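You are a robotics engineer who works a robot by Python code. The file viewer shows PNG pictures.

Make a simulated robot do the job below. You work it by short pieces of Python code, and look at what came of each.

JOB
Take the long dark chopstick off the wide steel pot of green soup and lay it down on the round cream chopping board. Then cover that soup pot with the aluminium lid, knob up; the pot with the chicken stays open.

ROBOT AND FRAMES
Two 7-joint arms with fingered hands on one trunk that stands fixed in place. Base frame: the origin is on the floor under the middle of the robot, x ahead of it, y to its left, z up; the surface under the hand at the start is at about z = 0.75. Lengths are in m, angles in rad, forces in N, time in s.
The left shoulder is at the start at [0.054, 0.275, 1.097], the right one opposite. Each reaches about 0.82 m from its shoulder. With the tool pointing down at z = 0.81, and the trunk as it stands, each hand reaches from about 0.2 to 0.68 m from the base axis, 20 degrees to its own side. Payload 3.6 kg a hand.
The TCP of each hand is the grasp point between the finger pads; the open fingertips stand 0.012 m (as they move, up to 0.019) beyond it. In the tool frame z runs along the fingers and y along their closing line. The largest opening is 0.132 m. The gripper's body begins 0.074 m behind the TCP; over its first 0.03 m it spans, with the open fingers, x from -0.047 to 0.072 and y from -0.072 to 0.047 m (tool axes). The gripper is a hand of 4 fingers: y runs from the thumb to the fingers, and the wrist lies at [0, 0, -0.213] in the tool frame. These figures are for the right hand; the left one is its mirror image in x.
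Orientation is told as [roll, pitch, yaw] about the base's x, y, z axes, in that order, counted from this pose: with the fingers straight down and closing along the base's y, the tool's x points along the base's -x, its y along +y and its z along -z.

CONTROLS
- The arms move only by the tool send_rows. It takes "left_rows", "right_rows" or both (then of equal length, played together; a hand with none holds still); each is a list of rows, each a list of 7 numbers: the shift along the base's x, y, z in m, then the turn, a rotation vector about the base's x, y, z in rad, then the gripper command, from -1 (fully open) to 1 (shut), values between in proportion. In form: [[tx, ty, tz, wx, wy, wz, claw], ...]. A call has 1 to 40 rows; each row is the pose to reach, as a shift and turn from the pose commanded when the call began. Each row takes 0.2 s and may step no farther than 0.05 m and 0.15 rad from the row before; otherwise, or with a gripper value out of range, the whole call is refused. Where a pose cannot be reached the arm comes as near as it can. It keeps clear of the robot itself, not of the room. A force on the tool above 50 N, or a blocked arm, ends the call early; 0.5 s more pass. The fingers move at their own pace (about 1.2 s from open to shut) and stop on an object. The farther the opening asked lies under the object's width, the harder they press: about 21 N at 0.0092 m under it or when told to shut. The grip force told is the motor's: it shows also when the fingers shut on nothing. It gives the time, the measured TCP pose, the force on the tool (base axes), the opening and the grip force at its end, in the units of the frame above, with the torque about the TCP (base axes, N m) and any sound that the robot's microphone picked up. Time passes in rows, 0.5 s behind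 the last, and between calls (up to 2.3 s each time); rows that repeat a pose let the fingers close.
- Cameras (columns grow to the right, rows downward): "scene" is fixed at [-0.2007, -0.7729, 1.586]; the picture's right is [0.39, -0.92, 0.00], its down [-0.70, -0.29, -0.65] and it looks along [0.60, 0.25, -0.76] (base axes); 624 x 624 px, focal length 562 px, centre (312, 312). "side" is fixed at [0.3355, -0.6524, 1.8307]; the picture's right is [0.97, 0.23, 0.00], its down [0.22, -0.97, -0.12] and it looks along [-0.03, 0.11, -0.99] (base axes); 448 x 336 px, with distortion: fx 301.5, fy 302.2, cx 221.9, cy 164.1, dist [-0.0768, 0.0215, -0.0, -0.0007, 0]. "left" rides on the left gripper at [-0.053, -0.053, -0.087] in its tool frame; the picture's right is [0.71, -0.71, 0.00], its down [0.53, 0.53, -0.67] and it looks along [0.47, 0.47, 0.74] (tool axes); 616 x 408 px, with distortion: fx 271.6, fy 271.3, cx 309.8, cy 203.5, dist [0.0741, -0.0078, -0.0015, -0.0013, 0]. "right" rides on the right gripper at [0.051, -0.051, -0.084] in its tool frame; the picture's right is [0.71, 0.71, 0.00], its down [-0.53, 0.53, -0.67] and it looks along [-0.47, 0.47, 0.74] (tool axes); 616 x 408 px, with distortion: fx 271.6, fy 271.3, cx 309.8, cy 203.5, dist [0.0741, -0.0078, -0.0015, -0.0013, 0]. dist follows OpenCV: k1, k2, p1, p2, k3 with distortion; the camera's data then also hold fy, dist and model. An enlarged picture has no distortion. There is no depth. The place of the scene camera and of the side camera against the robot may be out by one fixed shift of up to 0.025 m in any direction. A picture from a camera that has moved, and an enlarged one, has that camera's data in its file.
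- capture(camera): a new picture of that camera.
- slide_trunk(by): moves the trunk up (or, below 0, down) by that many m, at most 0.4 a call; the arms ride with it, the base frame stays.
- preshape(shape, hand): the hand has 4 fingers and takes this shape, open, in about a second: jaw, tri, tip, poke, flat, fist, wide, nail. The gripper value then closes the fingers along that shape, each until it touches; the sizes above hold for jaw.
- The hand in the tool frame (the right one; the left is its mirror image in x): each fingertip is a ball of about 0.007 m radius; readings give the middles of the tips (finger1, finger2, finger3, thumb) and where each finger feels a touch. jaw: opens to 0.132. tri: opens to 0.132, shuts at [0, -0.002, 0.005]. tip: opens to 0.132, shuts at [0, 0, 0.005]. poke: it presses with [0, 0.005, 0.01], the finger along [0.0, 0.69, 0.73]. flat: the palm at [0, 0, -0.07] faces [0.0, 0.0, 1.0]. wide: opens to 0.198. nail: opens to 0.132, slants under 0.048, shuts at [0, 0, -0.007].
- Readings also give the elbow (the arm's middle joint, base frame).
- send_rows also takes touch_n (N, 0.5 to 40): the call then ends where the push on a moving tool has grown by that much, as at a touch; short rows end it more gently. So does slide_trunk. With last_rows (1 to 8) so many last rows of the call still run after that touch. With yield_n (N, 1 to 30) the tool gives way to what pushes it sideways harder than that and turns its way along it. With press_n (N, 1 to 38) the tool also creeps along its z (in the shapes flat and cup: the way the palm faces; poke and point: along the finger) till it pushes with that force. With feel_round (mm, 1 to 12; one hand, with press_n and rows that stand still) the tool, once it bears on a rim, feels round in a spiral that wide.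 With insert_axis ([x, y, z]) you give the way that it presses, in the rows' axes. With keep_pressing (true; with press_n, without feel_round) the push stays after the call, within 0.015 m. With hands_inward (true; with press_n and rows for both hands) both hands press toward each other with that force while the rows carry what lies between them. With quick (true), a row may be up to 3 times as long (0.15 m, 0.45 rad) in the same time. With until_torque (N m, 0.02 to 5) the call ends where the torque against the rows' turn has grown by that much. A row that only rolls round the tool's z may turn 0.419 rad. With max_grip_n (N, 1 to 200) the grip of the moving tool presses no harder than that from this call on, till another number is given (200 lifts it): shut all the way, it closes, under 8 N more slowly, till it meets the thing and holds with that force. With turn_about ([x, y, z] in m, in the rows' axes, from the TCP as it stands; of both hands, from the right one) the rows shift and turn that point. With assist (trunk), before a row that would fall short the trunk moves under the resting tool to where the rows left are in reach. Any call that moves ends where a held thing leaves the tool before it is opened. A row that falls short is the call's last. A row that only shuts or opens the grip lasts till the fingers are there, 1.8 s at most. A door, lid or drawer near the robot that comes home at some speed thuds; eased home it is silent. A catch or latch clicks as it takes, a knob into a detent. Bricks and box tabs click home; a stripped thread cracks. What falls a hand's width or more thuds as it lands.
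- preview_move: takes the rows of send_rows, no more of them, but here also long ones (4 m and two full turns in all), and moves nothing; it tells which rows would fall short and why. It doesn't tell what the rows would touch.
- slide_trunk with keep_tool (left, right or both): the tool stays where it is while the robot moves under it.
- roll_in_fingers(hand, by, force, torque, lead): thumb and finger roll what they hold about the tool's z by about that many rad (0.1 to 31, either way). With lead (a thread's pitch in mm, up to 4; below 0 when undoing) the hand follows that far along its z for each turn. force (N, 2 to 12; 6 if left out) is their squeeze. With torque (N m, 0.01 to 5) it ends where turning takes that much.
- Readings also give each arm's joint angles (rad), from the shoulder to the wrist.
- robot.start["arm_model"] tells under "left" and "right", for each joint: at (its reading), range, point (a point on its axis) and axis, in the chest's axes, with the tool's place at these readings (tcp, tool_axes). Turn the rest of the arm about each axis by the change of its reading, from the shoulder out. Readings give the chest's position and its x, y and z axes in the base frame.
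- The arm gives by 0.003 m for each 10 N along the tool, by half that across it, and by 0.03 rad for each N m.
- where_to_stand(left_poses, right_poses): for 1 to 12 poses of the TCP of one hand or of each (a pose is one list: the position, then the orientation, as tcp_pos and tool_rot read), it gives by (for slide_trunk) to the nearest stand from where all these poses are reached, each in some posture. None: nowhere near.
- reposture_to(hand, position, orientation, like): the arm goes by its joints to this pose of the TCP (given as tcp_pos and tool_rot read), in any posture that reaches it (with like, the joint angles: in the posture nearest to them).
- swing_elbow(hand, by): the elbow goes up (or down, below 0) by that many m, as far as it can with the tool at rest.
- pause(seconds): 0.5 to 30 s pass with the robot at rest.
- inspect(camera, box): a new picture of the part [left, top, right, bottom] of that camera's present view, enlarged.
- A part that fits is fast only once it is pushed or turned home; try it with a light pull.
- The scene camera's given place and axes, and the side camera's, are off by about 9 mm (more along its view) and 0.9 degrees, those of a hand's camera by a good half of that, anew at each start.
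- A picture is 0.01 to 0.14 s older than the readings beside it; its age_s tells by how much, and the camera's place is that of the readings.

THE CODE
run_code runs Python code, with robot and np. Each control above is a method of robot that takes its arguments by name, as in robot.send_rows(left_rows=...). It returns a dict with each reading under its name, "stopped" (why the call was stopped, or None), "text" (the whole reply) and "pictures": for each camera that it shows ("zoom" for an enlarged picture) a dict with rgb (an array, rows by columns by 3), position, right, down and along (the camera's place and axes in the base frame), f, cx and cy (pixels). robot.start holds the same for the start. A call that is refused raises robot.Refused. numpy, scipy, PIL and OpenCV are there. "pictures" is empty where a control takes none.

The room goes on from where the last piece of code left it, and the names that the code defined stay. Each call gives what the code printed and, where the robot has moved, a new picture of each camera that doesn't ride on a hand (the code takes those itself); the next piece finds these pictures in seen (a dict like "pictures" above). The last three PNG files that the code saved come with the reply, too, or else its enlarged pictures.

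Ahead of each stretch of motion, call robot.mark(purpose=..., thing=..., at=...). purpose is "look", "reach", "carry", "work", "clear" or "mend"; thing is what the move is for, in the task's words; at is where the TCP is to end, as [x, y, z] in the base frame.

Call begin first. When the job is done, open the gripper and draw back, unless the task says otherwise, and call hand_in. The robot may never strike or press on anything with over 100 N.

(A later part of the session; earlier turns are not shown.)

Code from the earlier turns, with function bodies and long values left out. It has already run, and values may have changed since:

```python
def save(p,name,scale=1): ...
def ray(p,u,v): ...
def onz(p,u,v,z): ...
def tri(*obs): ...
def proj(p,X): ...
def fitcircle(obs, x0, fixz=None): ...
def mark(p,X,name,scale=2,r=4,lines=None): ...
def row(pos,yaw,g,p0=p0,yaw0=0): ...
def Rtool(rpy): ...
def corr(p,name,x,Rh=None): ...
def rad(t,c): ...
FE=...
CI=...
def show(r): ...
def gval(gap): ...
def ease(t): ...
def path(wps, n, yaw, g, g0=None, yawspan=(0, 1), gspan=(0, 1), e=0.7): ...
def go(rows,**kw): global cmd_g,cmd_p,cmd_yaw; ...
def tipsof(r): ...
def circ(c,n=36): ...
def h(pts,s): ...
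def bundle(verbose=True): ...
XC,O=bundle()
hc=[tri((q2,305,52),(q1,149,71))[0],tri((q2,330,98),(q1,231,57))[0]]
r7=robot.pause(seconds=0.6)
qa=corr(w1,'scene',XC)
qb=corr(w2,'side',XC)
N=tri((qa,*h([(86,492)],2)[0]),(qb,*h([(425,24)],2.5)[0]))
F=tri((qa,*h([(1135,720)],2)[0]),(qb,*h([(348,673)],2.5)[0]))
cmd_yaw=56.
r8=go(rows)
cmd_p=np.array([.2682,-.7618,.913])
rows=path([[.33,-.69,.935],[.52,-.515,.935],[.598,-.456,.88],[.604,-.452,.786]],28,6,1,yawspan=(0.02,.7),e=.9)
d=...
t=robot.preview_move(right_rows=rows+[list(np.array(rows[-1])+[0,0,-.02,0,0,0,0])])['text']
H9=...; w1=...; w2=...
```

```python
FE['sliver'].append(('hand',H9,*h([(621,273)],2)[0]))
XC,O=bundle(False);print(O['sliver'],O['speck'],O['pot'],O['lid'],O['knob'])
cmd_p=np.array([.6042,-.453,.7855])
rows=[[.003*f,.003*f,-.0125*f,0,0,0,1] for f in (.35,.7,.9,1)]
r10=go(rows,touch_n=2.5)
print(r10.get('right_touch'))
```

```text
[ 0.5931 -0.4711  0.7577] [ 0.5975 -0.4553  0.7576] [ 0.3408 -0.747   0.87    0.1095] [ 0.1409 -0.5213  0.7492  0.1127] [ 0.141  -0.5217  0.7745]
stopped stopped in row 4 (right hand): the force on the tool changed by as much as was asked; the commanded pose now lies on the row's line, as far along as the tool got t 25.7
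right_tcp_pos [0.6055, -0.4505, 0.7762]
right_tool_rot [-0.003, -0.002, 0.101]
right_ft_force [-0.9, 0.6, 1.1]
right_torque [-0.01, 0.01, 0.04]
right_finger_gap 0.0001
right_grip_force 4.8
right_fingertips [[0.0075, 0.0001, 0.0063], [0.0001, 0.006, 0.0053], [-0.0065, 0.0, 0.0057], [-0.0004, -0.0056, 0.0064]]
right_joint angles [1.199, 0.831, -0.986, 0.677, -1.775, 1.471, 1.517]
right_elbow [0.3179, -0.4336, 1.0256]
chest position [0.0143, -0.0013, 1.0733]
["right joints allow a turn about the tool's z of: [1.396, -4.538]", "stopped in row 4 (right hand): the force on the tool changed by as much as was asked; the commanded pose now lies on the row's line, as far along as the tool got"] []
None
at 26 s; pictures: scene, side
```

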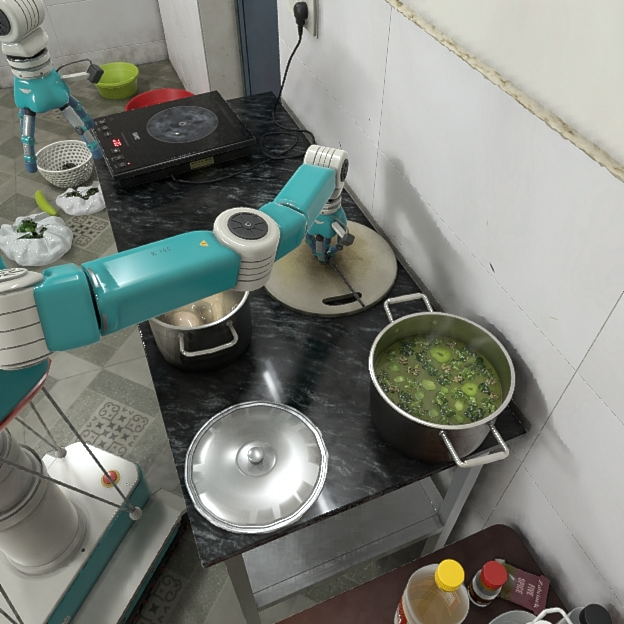

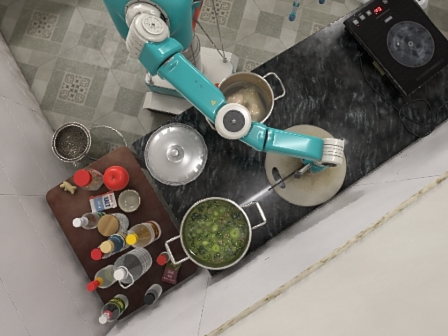

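```python
robot.mark(purpose='clear',thing='long dark chopstick',at=[0.6055,-0.4505,0.777])
rows=[[0,0,.0005,0,0,0,gval(x)] for x in (.004,.008,.012,.016,.021,.027,.034)]
r11=go(rows)
H11=robot.capture(camera='right')['pictures']['right']; save(H11,'h11.png',2)
w1=robot.inspect(camera='scene',box=[235,170,425,360])['pictures']['zoom'];save(w1,'w1.png',2)
for yaw in (6,30,56,-20):
  for zz in (.93,):
    rows=[row(p,y,.3,cmd_p,cmd_yaw) for p,y in [([.59,-.455,.86],6),([.4,-.5,.91],(6+yaw)/2),([.2,-.52,.88],yaw),([.141,-.522,.82],yaw),([.141,-.522,.77],yaw),([.141,-.522,.86],yaw),([.17,-.555,zz],yaw),([.34,-.747,zz],yaw),([.34,-.747,.89],yaw)]]
    print(yaw,zz,robot.preview_move(right_rows=rows)['text'].split('\n')[0])
```

```text
stopped None t 28.6
right_tcp_pos [0.6054, -0.4509, 0.7765]
right_tool_rot [-0.003, 0.0, 0.101]
right_ft_force [1.0, -0.2, 0.5]
right_torque [-0.02, 0.01, -0.04]
right_finger_gap 0.0333
right_grip_force 0.1
right_fingertips [[0.0226, 0.0004, 0.0052], [-0.0003, 0.0227, 0.0046], [-0.0233, -0.0001, 0.0046], [-0.0007, -0.0237, 0.005]]
right_joint angles [1.199, 0.831, -0.984, 0.679, -1.773, 1.473, 1.518]
right_elbow [0.3169, -0.4367, 1.0227]
chest position [0.0145, -0.0014, 1.0733]
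["right joints allow a turn about the tool's z of: [1.396, -4.538]"] []
6 0.93 every row is in reach
30 0.93 every row is in reach
56 0.93 every row is in reach
-20 0.93 every row is in reach
at 29 s; pictures: scene, side, h11.png, w1.png
```

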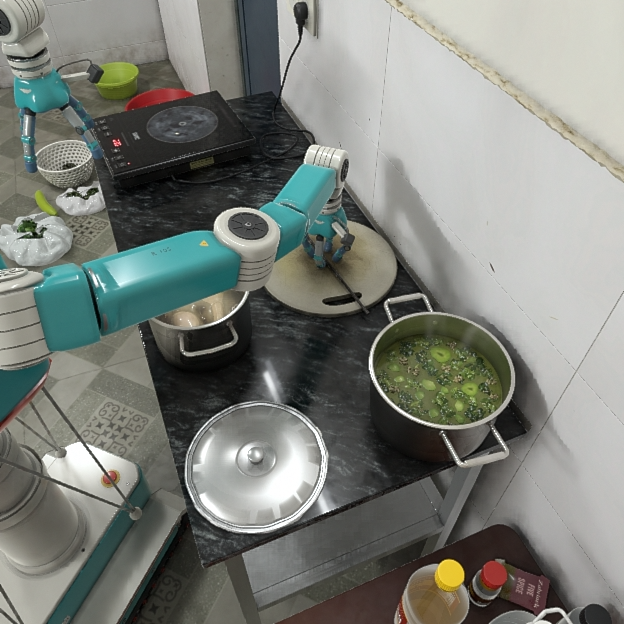

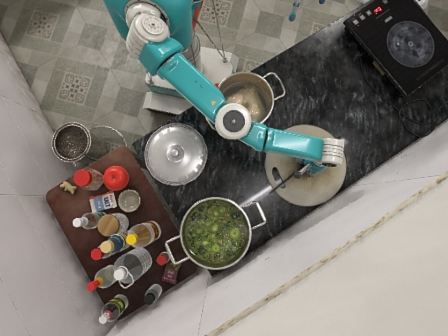

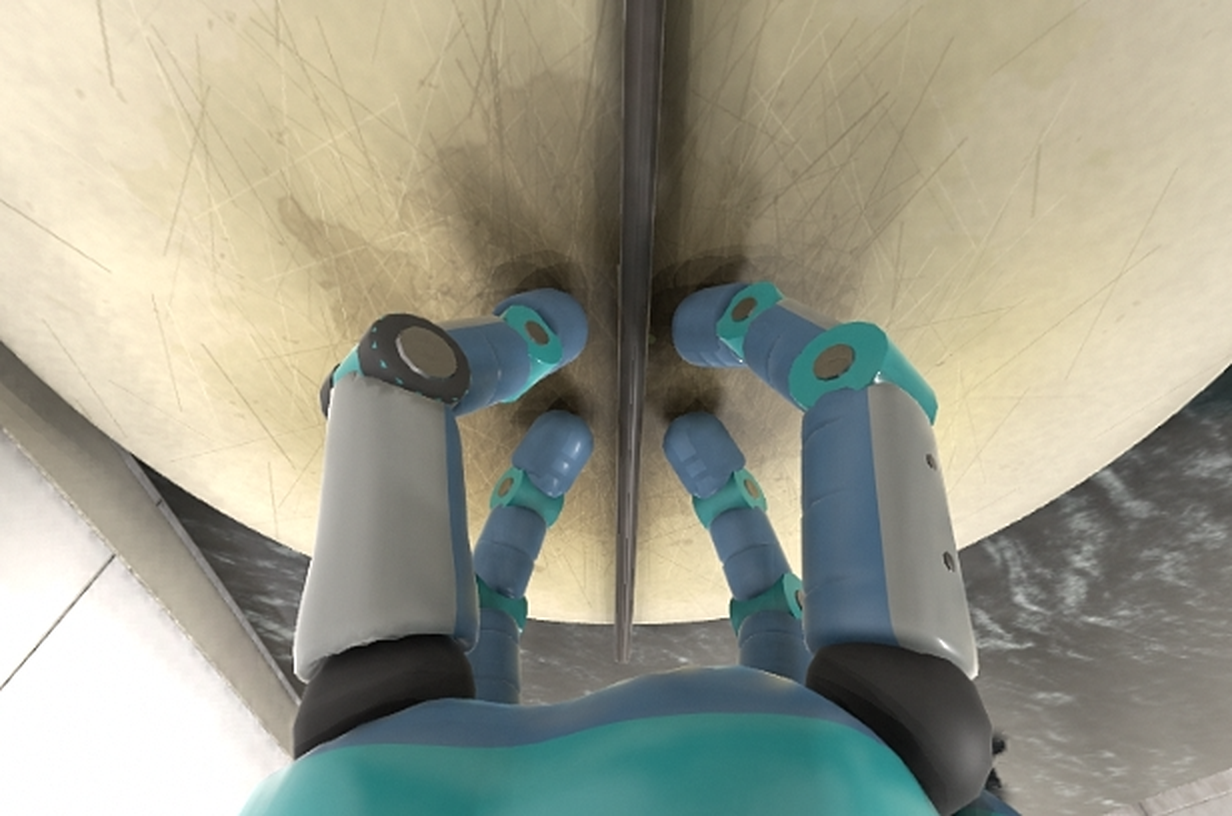

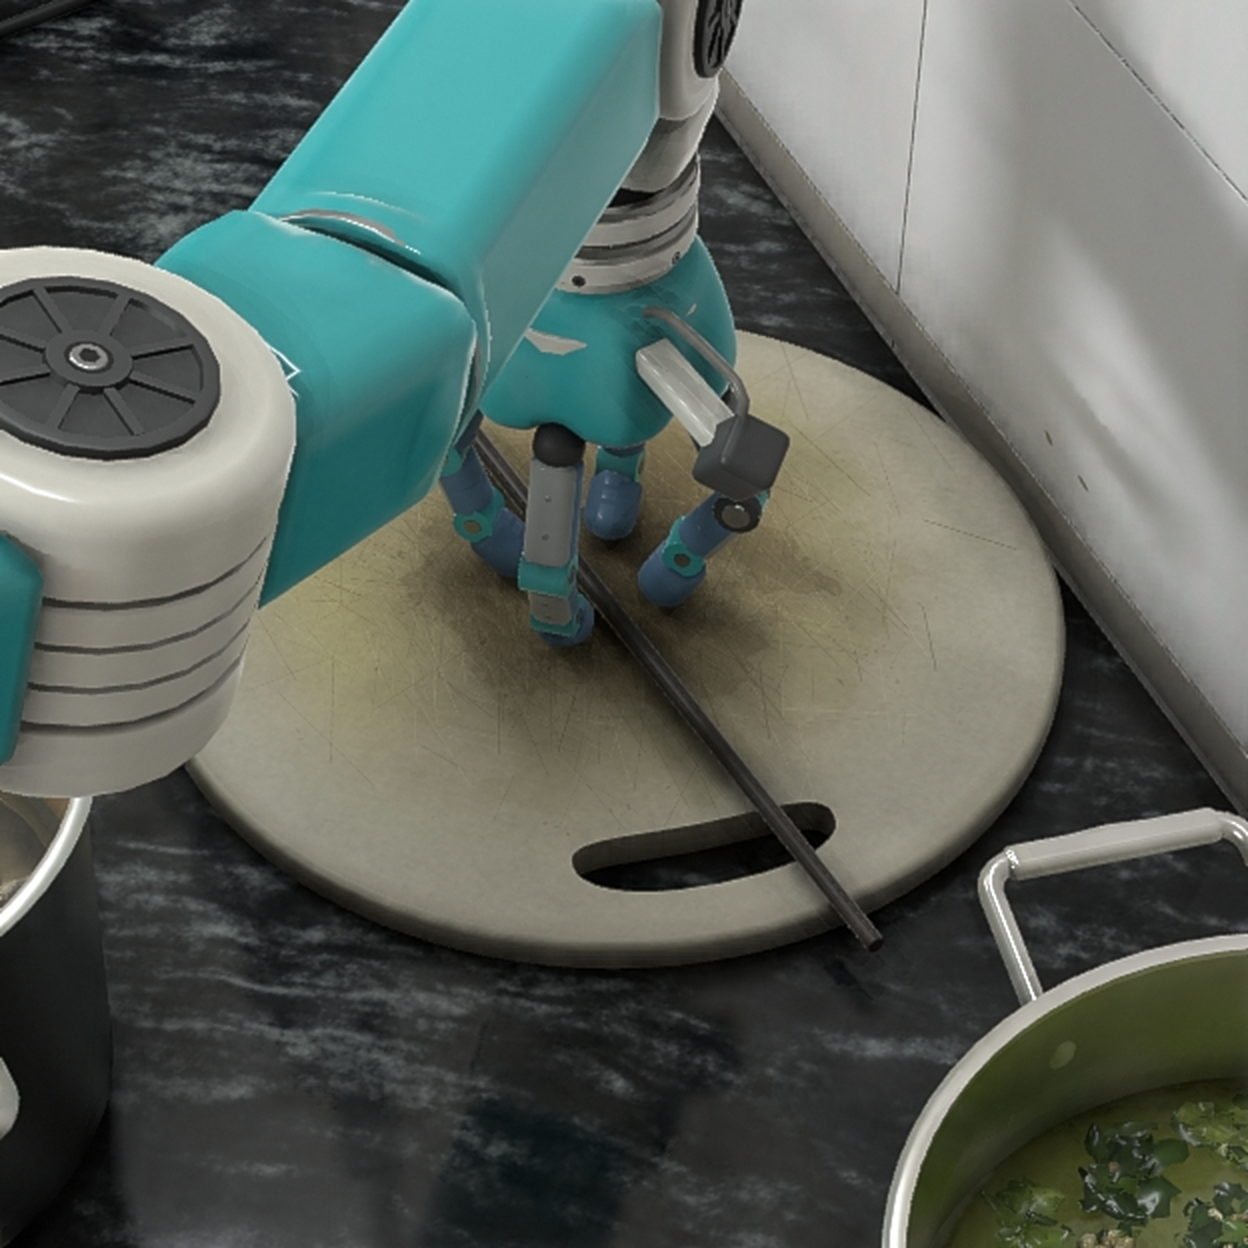

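```python
k1=robot.inspect(camera='scene',box=[215,418,295,498])['pictures']['zoom']
k2=robot.inspect(camera='side',box=[150,135,202,174])['pictures']['zoom']
def ring(c,z,R,n=24): return circ([c[0],c[1],z,R],n)
L=O['lid']
mark(corr(k1,'scene',XC),np.r_[ring(L,.76,.031),ring(L,.7745,.012,12)],'k1.png',2,r=2);mark(corr(k2,'side',XC),np.r_[ring(L,.76,.031),ring(L,.7745,.012,12)],'k2.png',2,r=2)
k3=robot.inspect(camera='scene',box=[180,455,290,565])['pictures']['zoom'];save(k3,'k3.png',2)
```

```text
at 29 s; pictures: k1.png, k2.png, k3.png
```

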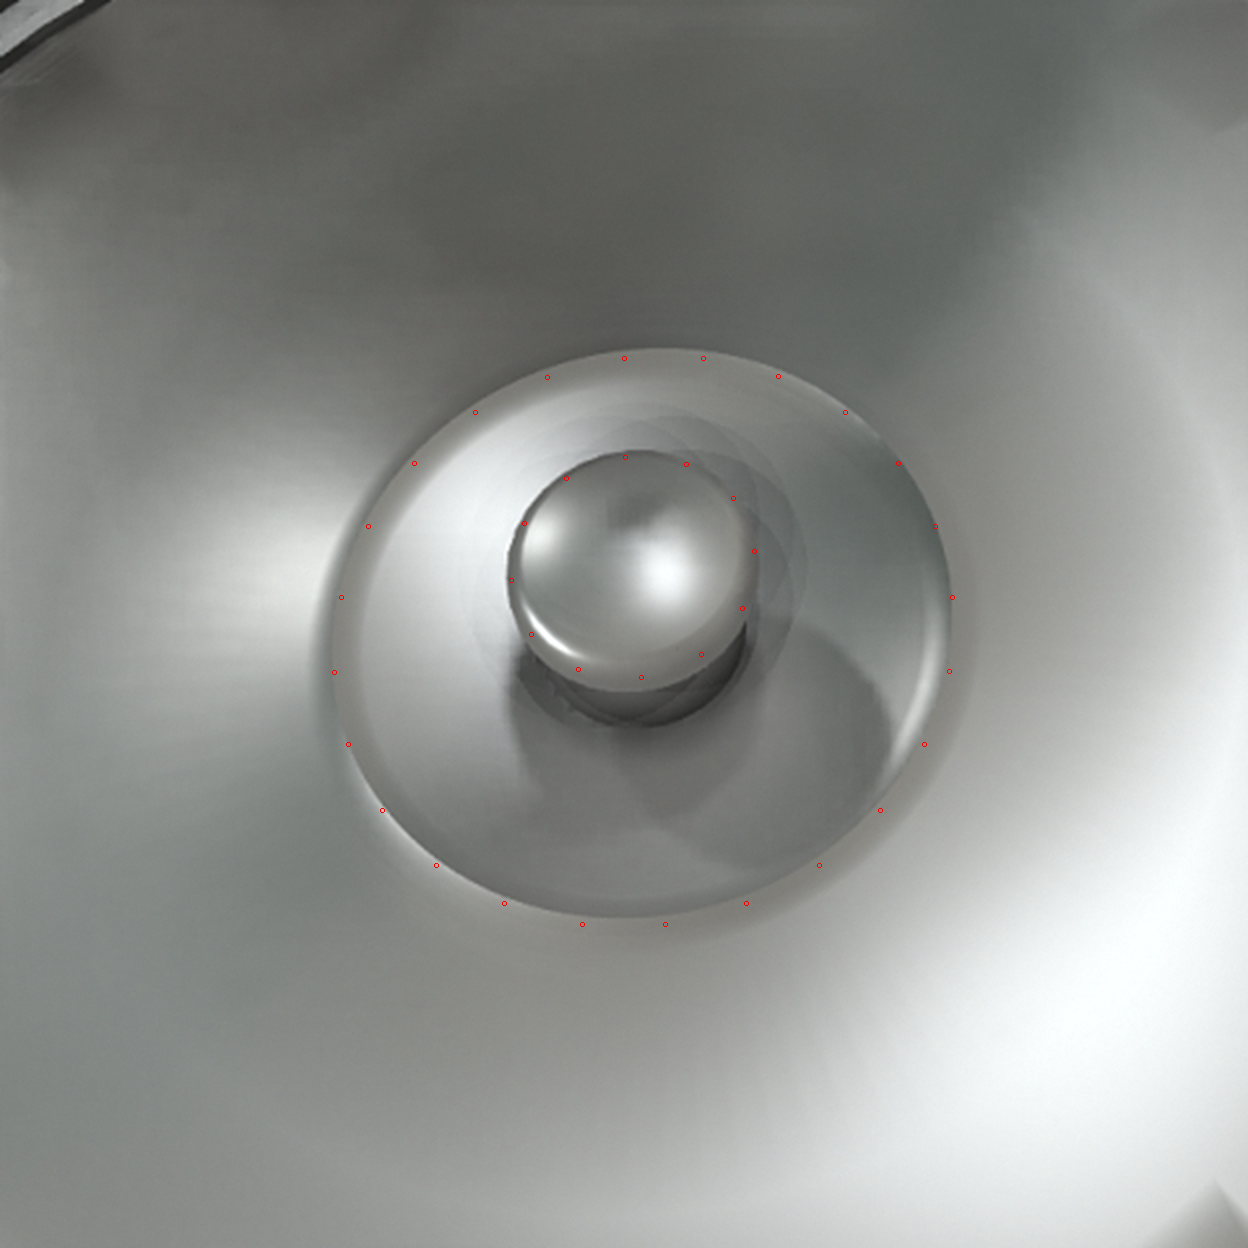

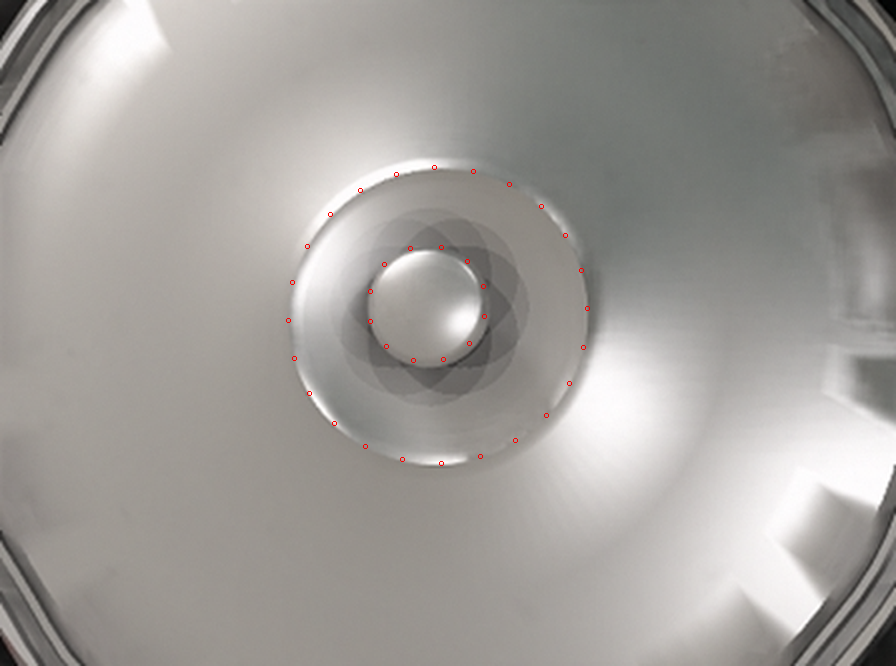

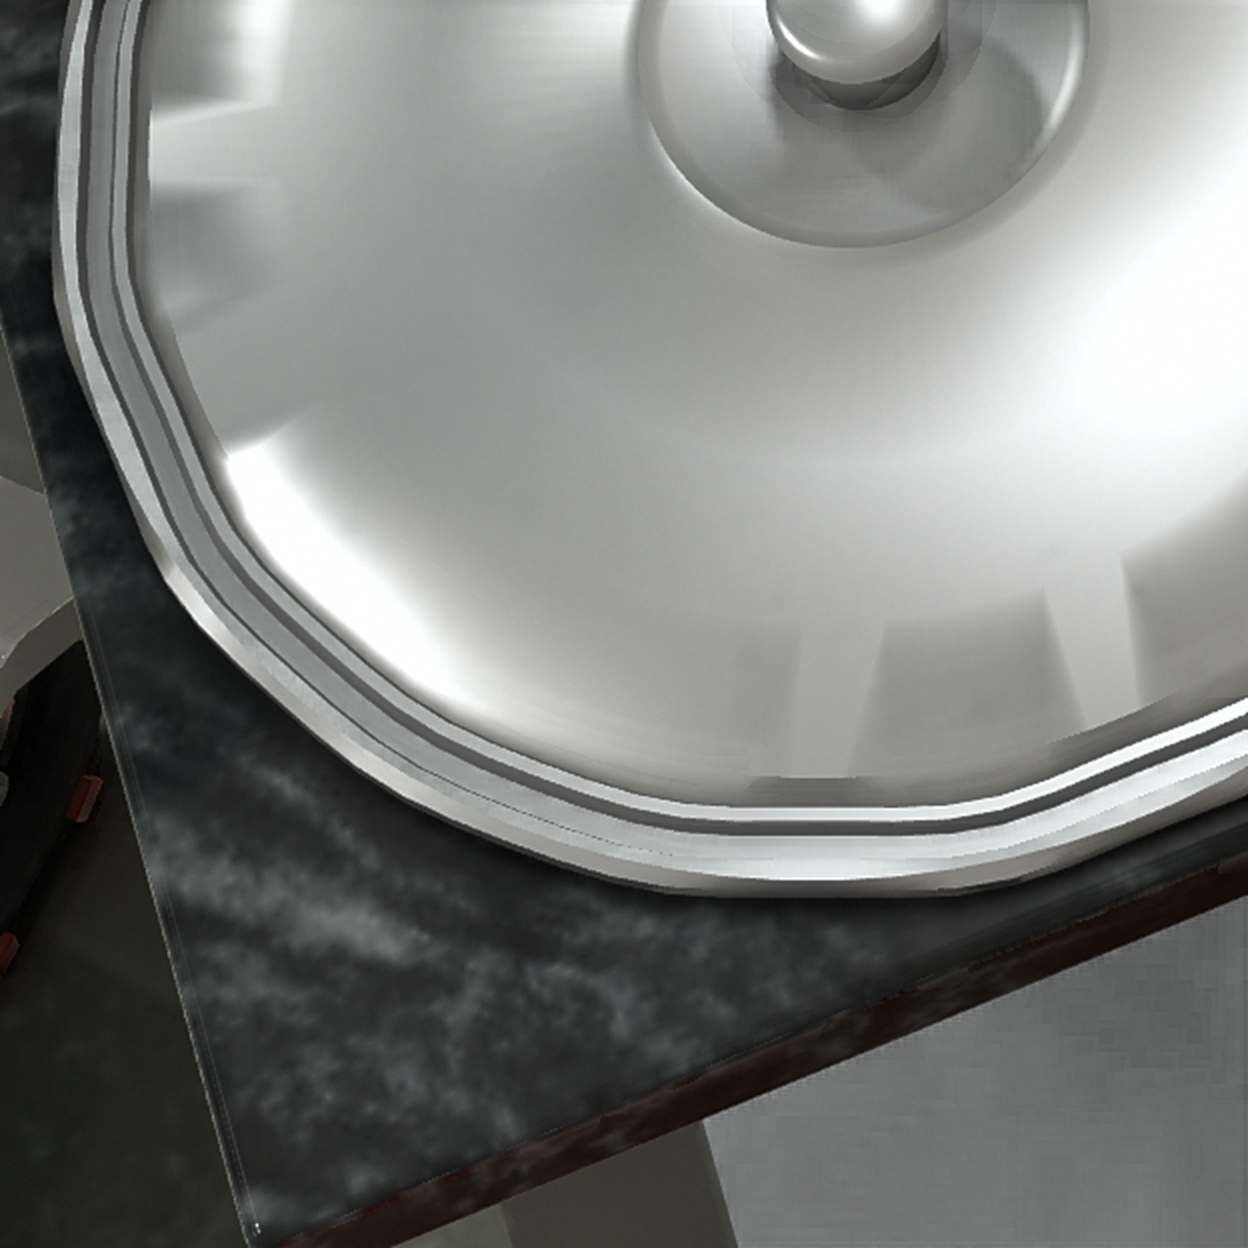

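```python
cmd_p=np.array([.6054,-.4508,.7765]);cmd_yaw=5.8
robot.mark(purpose='reach',thing='aluminium lid',at=[0.141,-0.5217,0.779])
rows=path([[.601,-.452,.815],[.54,-.475,.885],[.36,-.52,.915],[.19,-.525,.885],[.143,-.522,.84],[.141,-.5217,.812]],21,6,gval(.046),gspan=(.2,.7))
t=robot.preview_move(right_rows=rows)['text'];print(t)
if 'every row' in t:
    r12=go(rows)
    H12=robot.capture(camera='right')['pictures']['right']
    mark(corr(H12,'hand',XC),np.r_[ring(L,.762,.031),ring(L,.774,.0125,12),circ(L),tipsof(r12)],'h12.png',2,r=2)
    k4=robot.inspect(camera='right',box=[240,90,380,230])['pictures']['zoom']
    mark(corr(k4,'hand',XC),np.r_[ring(L,.762,.031),ring(L,.774,.0125,12)],'k4.png',2,r=2)
```

```text
max step 0.03979823011628767 0.0001993908161764396
every row is in reach
right fingertips at the last pose, as now bent (base frame): [[0.119, -0.524, 0.807], [0.139, -0.498, 0.807], [0.164, -0.519, 0.807], [0.144, -0.545, 0.807]]
stopped None t 33.2
right_tcp_pos [0.1425, -0.5183, 0.8114]
right_tool_rot [-0.003, -0.003, 0.111]
right_ft_force [0.0, -0.2, -1.1]
right_torque [0.01, -0.01, -0.02]
right_finger_gap 0.0446
right_grip_force 0.1
right_fingertips [[0.0291, -0.0001, 0.0054], [-0.0001, 0.0289, 0.0052], [-0.0293, -0.0006, 0.0066], [-0.0001, -0.0301, 0.0046]]
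right_joint angles [0.545, 2.398, -1.45, 2.442, -1.506, 0.531, 1.662]
right_elbow [-0.0117, -0.5207, 1.2715]
chest position [0.0141, -0.0014, 1.0733]
["right joints allow a turn about the tool's z of: [2.094, -4.538]"] []
at 33 s; pictures: scene, side, h12.png, k4.png
```

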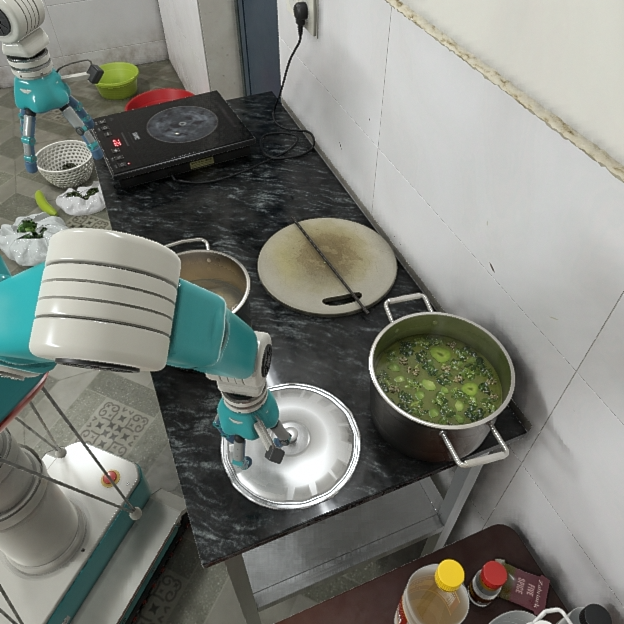

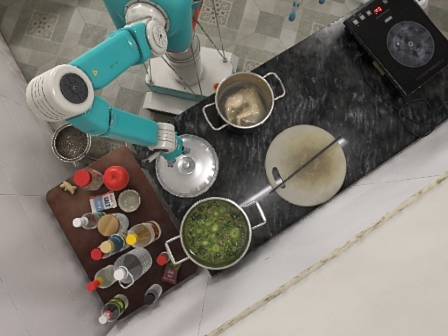

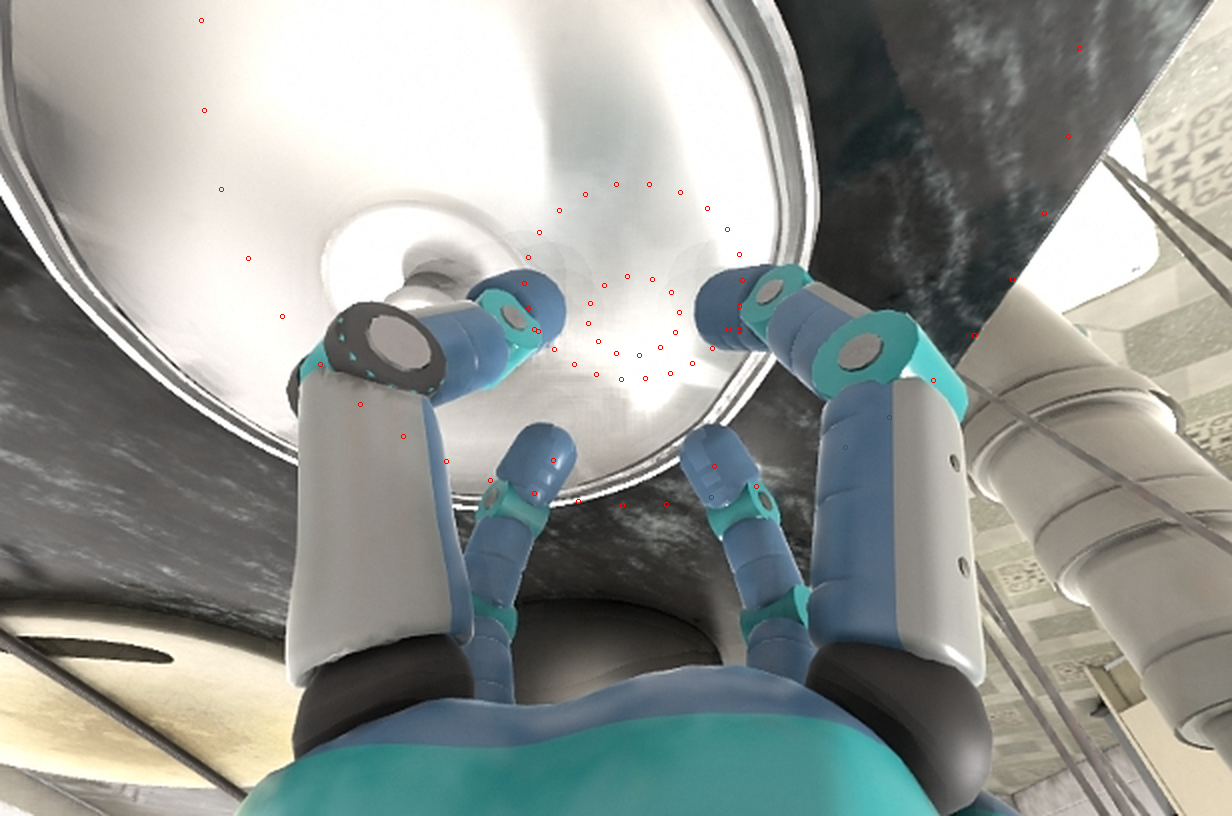

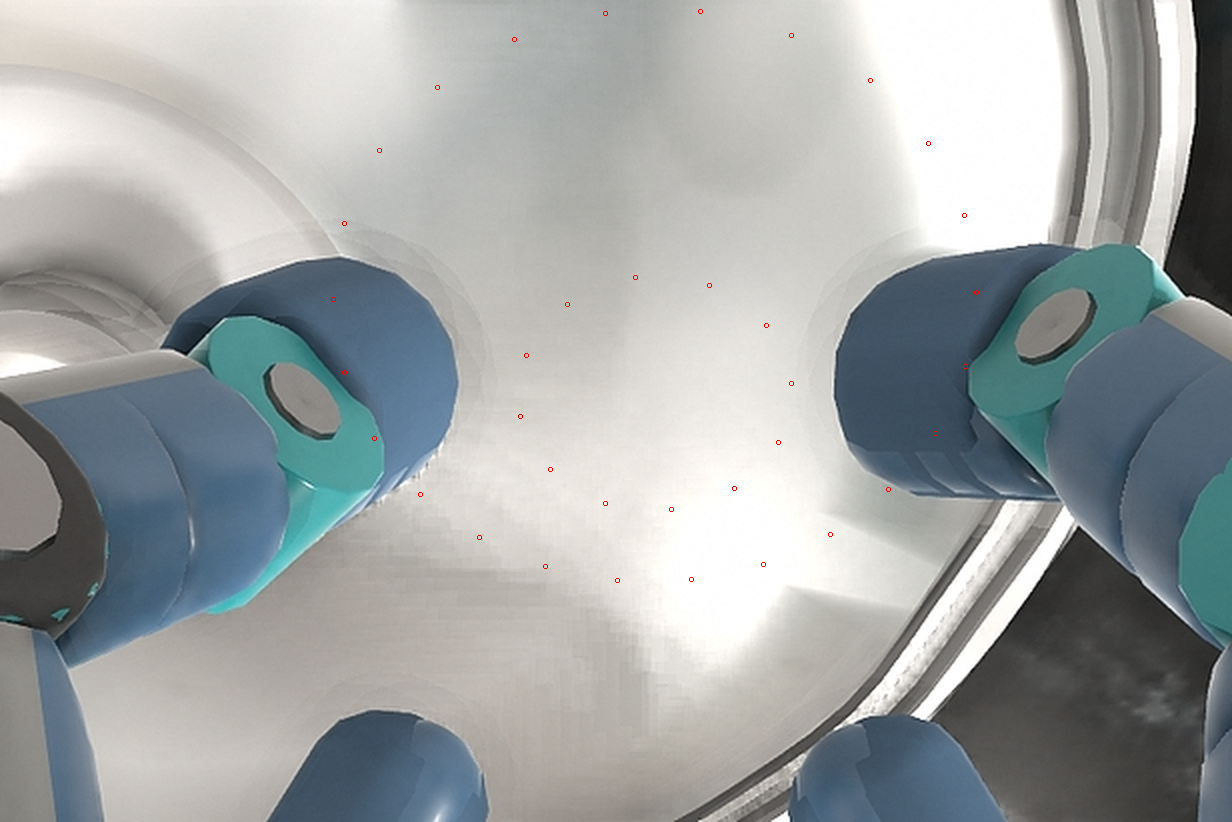

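```python
print(r12['text'])
m1=robot.inspect(camera='scene',box=[205,360,375,530])['pictures']['zoom'];save(m1,'m1.png',2)
m2=robot.inspect(camera='side',box=[136,128,236,203])['pictures']['zoom'];save(m2,'m2.png',2.5)
m3=robot.inspect(camera='right',box=[140,85,280,178])['pictures']['zoom'];save(m3,'m3.png',2)
```

```text
clock: 33.2
left_tcp_pos: [0.4161, -0.036, 1.0461]
left_tool_rot: [-0.001, 0.001, -0.001]
left_ft_force: [0.3, 0.5, 0.1]
left_torque: [0.0, 0.01, 0.0]
left_finger_gap: 0.1316
left_grip_force: 0.1
left_shape: jaw
left_fingertips: [[-0.0728, -0.0002, 0.0045], [0.0, 0.0726, 0.0046], [0.0725, -0.0001, 0.0052], [0.0, -0.0735, 0.0044]]
left_joint angles: [1.909, 0.372, -1.105, 1.353, -1.325, 1.796, -0.136]
left_elbow: [0.3492, 0.2368, 1.1919]
right_tcp_pos: [0.1425, -0.5183, 0.8114]
right_tool_rot: [-0.003, -0.003, 0.111]
right_ft_force: [0.0, -0.2, -1.1]
right_torque: [0.01, -0.01, -0.02]
right_finger_gap: 0.0446
right_grip_force: 0.1
right_shape: jaw
right_fingertips: [[0.0291, -0.0001, 0.0054], [-0.0001, 0.0289, 0.0052], [-0.0293, -0.0006, 0.0066], [-0.0001, -0.0301, 0.0046]]
right_joint angles: [0.545, 2.398, -1.45, 2.442, -1.506, 0.531, 1.662]
right_elbow: [-0.0117, -0.5207, 1.2715]
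right joints allow a turn about the tool's z of: [2.094, -4.538]
trunk travel left (down, up): [-0.35, 0.325]
chest position: [0.0141, -0.0014, 1.0733]
chest axes: [[0.998, 0.0, -0.0631], [0.0, 1.0, 0.0002], [0.0631, -0.0002, 0.998]]
at 33 s; pictures: m1.png, m2.png, m3.png
```

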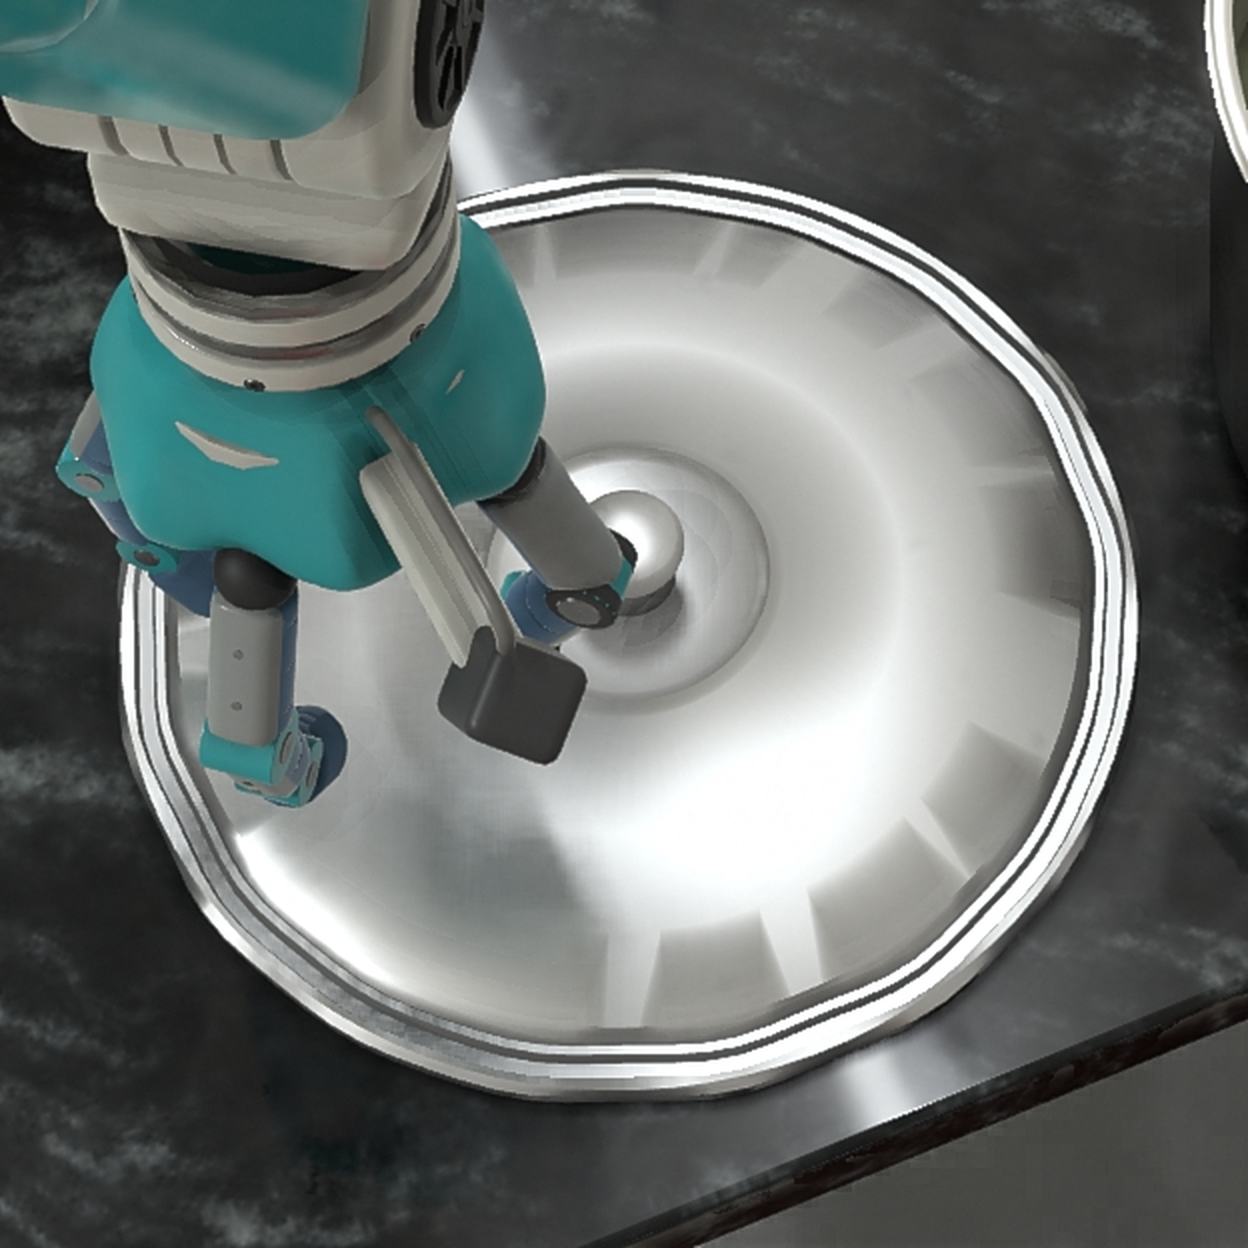

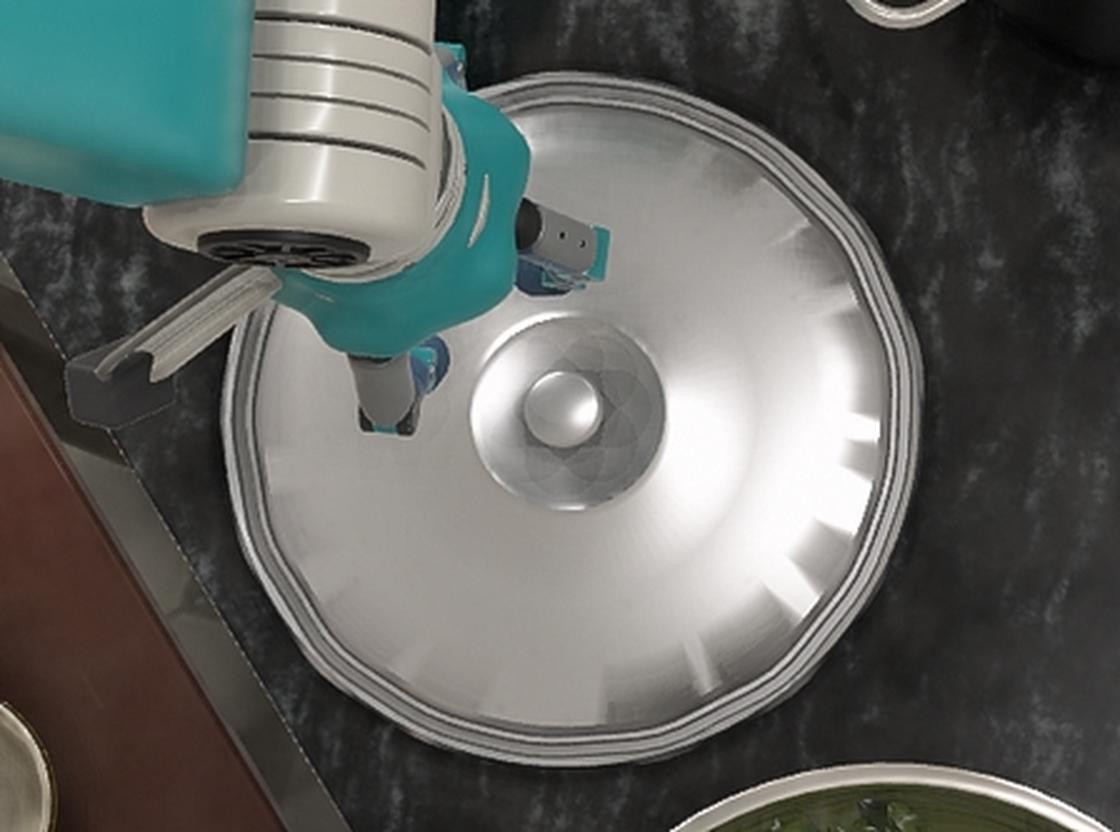

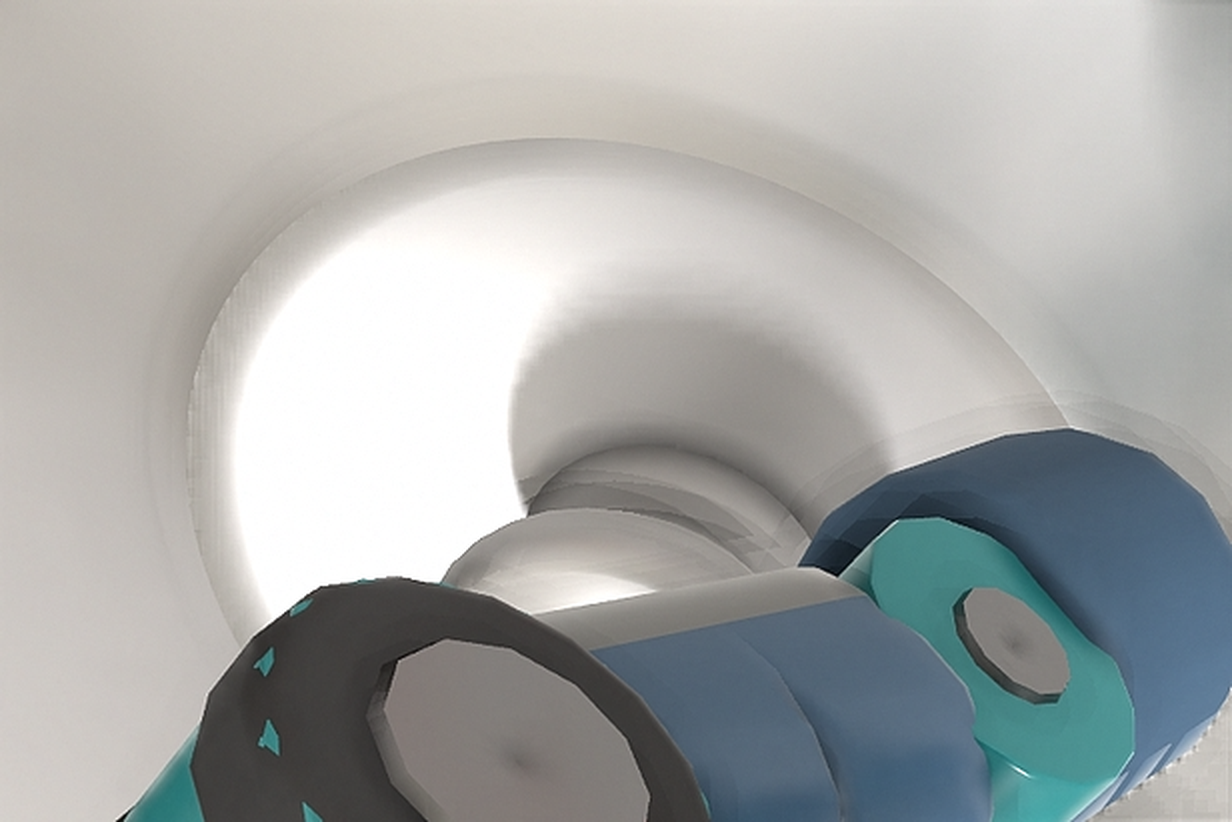

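```python
CI['lid2']=([('scene',m1,h([(119,650),(135,780),(205,910),(380,1050),(600,1101),(800,1075),(950,1000),(1090,825),(1139,610),(1105,445),(1040,340),(900,232),(660,169),(480,195)],2)),
 ('side',m2,h([(221,410),(240,550),(310,670),(440,748),(570,767),(700,745),(810,685),(890,565),(924,400),(900,285),(845,195),(730,103),(590,70),(500,80)],2.5)),
 ('hand',H12,h([(775,0),(808,100),(821,200),(812,262),(725,425),(640,480),(580,502),(470,510),(295,466),(190,406),(90,318),(2,207)],2))],[.19,-.55,.75,.113])
CI['plat2']=([('scene',m1,h([(640,447),(720,472),(768,570),(735,655),(640,697)],2)),('side',m2,h([(471,410),(568,314),(667,412),(570,510),(500,480),(640,345)],2.5)),
 ('hand',m3,h([(235,635),(188,420),(260,255),(400,163),(550,137),(760,175),(930,270),(1060,420)],2))],[.19,-.55,.762,.031])
FE['knob2']=[('side',m2,*h([(562,408)],2.5)[0]),('scene',m1,*h([(626,548)],2)[0])]
XC,O=bundle()
```

```text
speck [ 0.6007 -0.4535  0.7508] [0.0017 0.001  0.0034]
sliver [ 0.596  -0.4695  0.7515] [0.0013 0.0009 0.0031]
near [ 0.24   -0.6151  0.8743] [0.0006 0.0006 0.0021]
far [ 0.3013 -0.9406  0.8729] [0.0008 0.001  0.0022]
knob [ 0.1411 -0.5199  0.7698] [0.001  0.0009 0.0028]
rivet1 [ 0.2822 -0.8305  0.8505] [0.0035 0.0019 0.0096]
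rivet2 [ 0.2465 -0.7777  0.8588] [0.0039 0.0014 0.0064]
veg1 [ 0.3444 -0.6745  0.8203] [0.0008 0.0008 0.0023]
veg2 [ 0.2913 -0.7943  0.8212] [0.0007 0.0008 0.0024]
veg3 [ 0.3095 -0.7278  0.8202] [0.0007 0.0007 0.0023]
knob2 [ 0.1904 -0.5543  0.7739] [0.0009 0.0008 0.0027]
pot [ 0.3402 -0.7464  0.8687  0.1097] [0.0006 0.0006 0.0019 0.0003]
lid [ 0.1412 -0.5195  0.7437  0.1133] [0.0009 0.0008 0.0025 0.0004]
lid2 [ 0.1915 -0.5539  0.7473  0.1134] [0.0008 0.0006 0.0021 0.0003]
plat2 [ 0.1913 -0.553   0.7597  0.0315] [0.001  0.0007 0.0025 0.0004]
cams [-0.0039  0.0105 -0.0134  0.0011  0.004   0.0019  0.0051 -0.0045 -0.0038
 -0.0021 -0.0014 -0.0052  0.0019 -0.0078 -0.0082 -0.0046 -0.0031 -0.0117
  0.0054  0.003  -0.0033  0.0017 -0.0026] rms 0.6875573008237504 max 3.8990790025061135
at 33 s; pictures: none, as the robot has not moved
```

```python
robot.mark(purpose='reach',thing='aluminium lid',at=[0.191,-0.554,0.779])
cmd_p=np.array([.1418,-.520,.812])
rows=path([[.168,-.538,.817],[.1885,-.5522,.813],[.191,-.554,.803]],7,6,gval(.046))
ex=[row(p,6,.7,cmd_p,cmd_yaw) for p in ([.191,-.554,.777],[.188,-.55,.85],[.19,-.553,.92],[.26,-.645,.935],[.34,-.7465,.925],[.34,-.7465,.89])]
t=robot.preview_move(right_rows=rows+ex)['text'];print(t)
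if 'every row' in t:
    r13=go(rows)
    H13=robot.capture(camera='right')['pictures']['right']
    L=O['lid2']
    mark(corr(H13,'hand',XC),np.r_[ring(L,.7597,.0315),ring(L,.773,.0125,12),circ(L),tipsof(r13)],'h13.png',2,r=2)
    k4=robot.inspect(camera='right',box=[240,110,390,240])['pictures']['zoom']
    mark(corr(k4,'hand',XC),np.r_[ring(L,.7597,.0315),ring(L,.773,.0125,12)],'k4.png',2,r=2)
```

```text
max step 0.013900307209465855 0.0
every row is in reach
right fingertips at the last pose, as now bent (base frame): [[0.311, -0.751, 0.884], [0.337, -0.719, 0.885], [0.369, -0.745, 0.884], [0.343, -0.778, 0.885]]
stopped None t 34.9
right_tcp_pos [0.1899, -0.5548, 0.8038]
right_tool_rot [-0.004, -0.002, 0.111]
right_ft_force [0.1, 0.1, -1.1]
right_torque [-0.02, 0.01, 0.02]
right_finger_gap 0.0446
right_grip_force 0.0
right_fingertips [[0.0291, -0.0001, 0.0054], [-0.0001, 0.0289, 0.0052], [-0.0293, -0.0006, 0.0066], [-0.0001, -0.0301, 0.0046]]
right_joint angles [0.574, 2.265, -1.367, 2.243, -1.372, 0.644, 1.562]
right_elbow [0.0101, -0.5424, 1.2451]
chest position [0.0141, -0.0015, 1.0733]
["right joints allow a turn about the tool's z of: [1.396, -4.538]"] []
at 35 s; pictures: scene, side, h13.png, k4.png
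```

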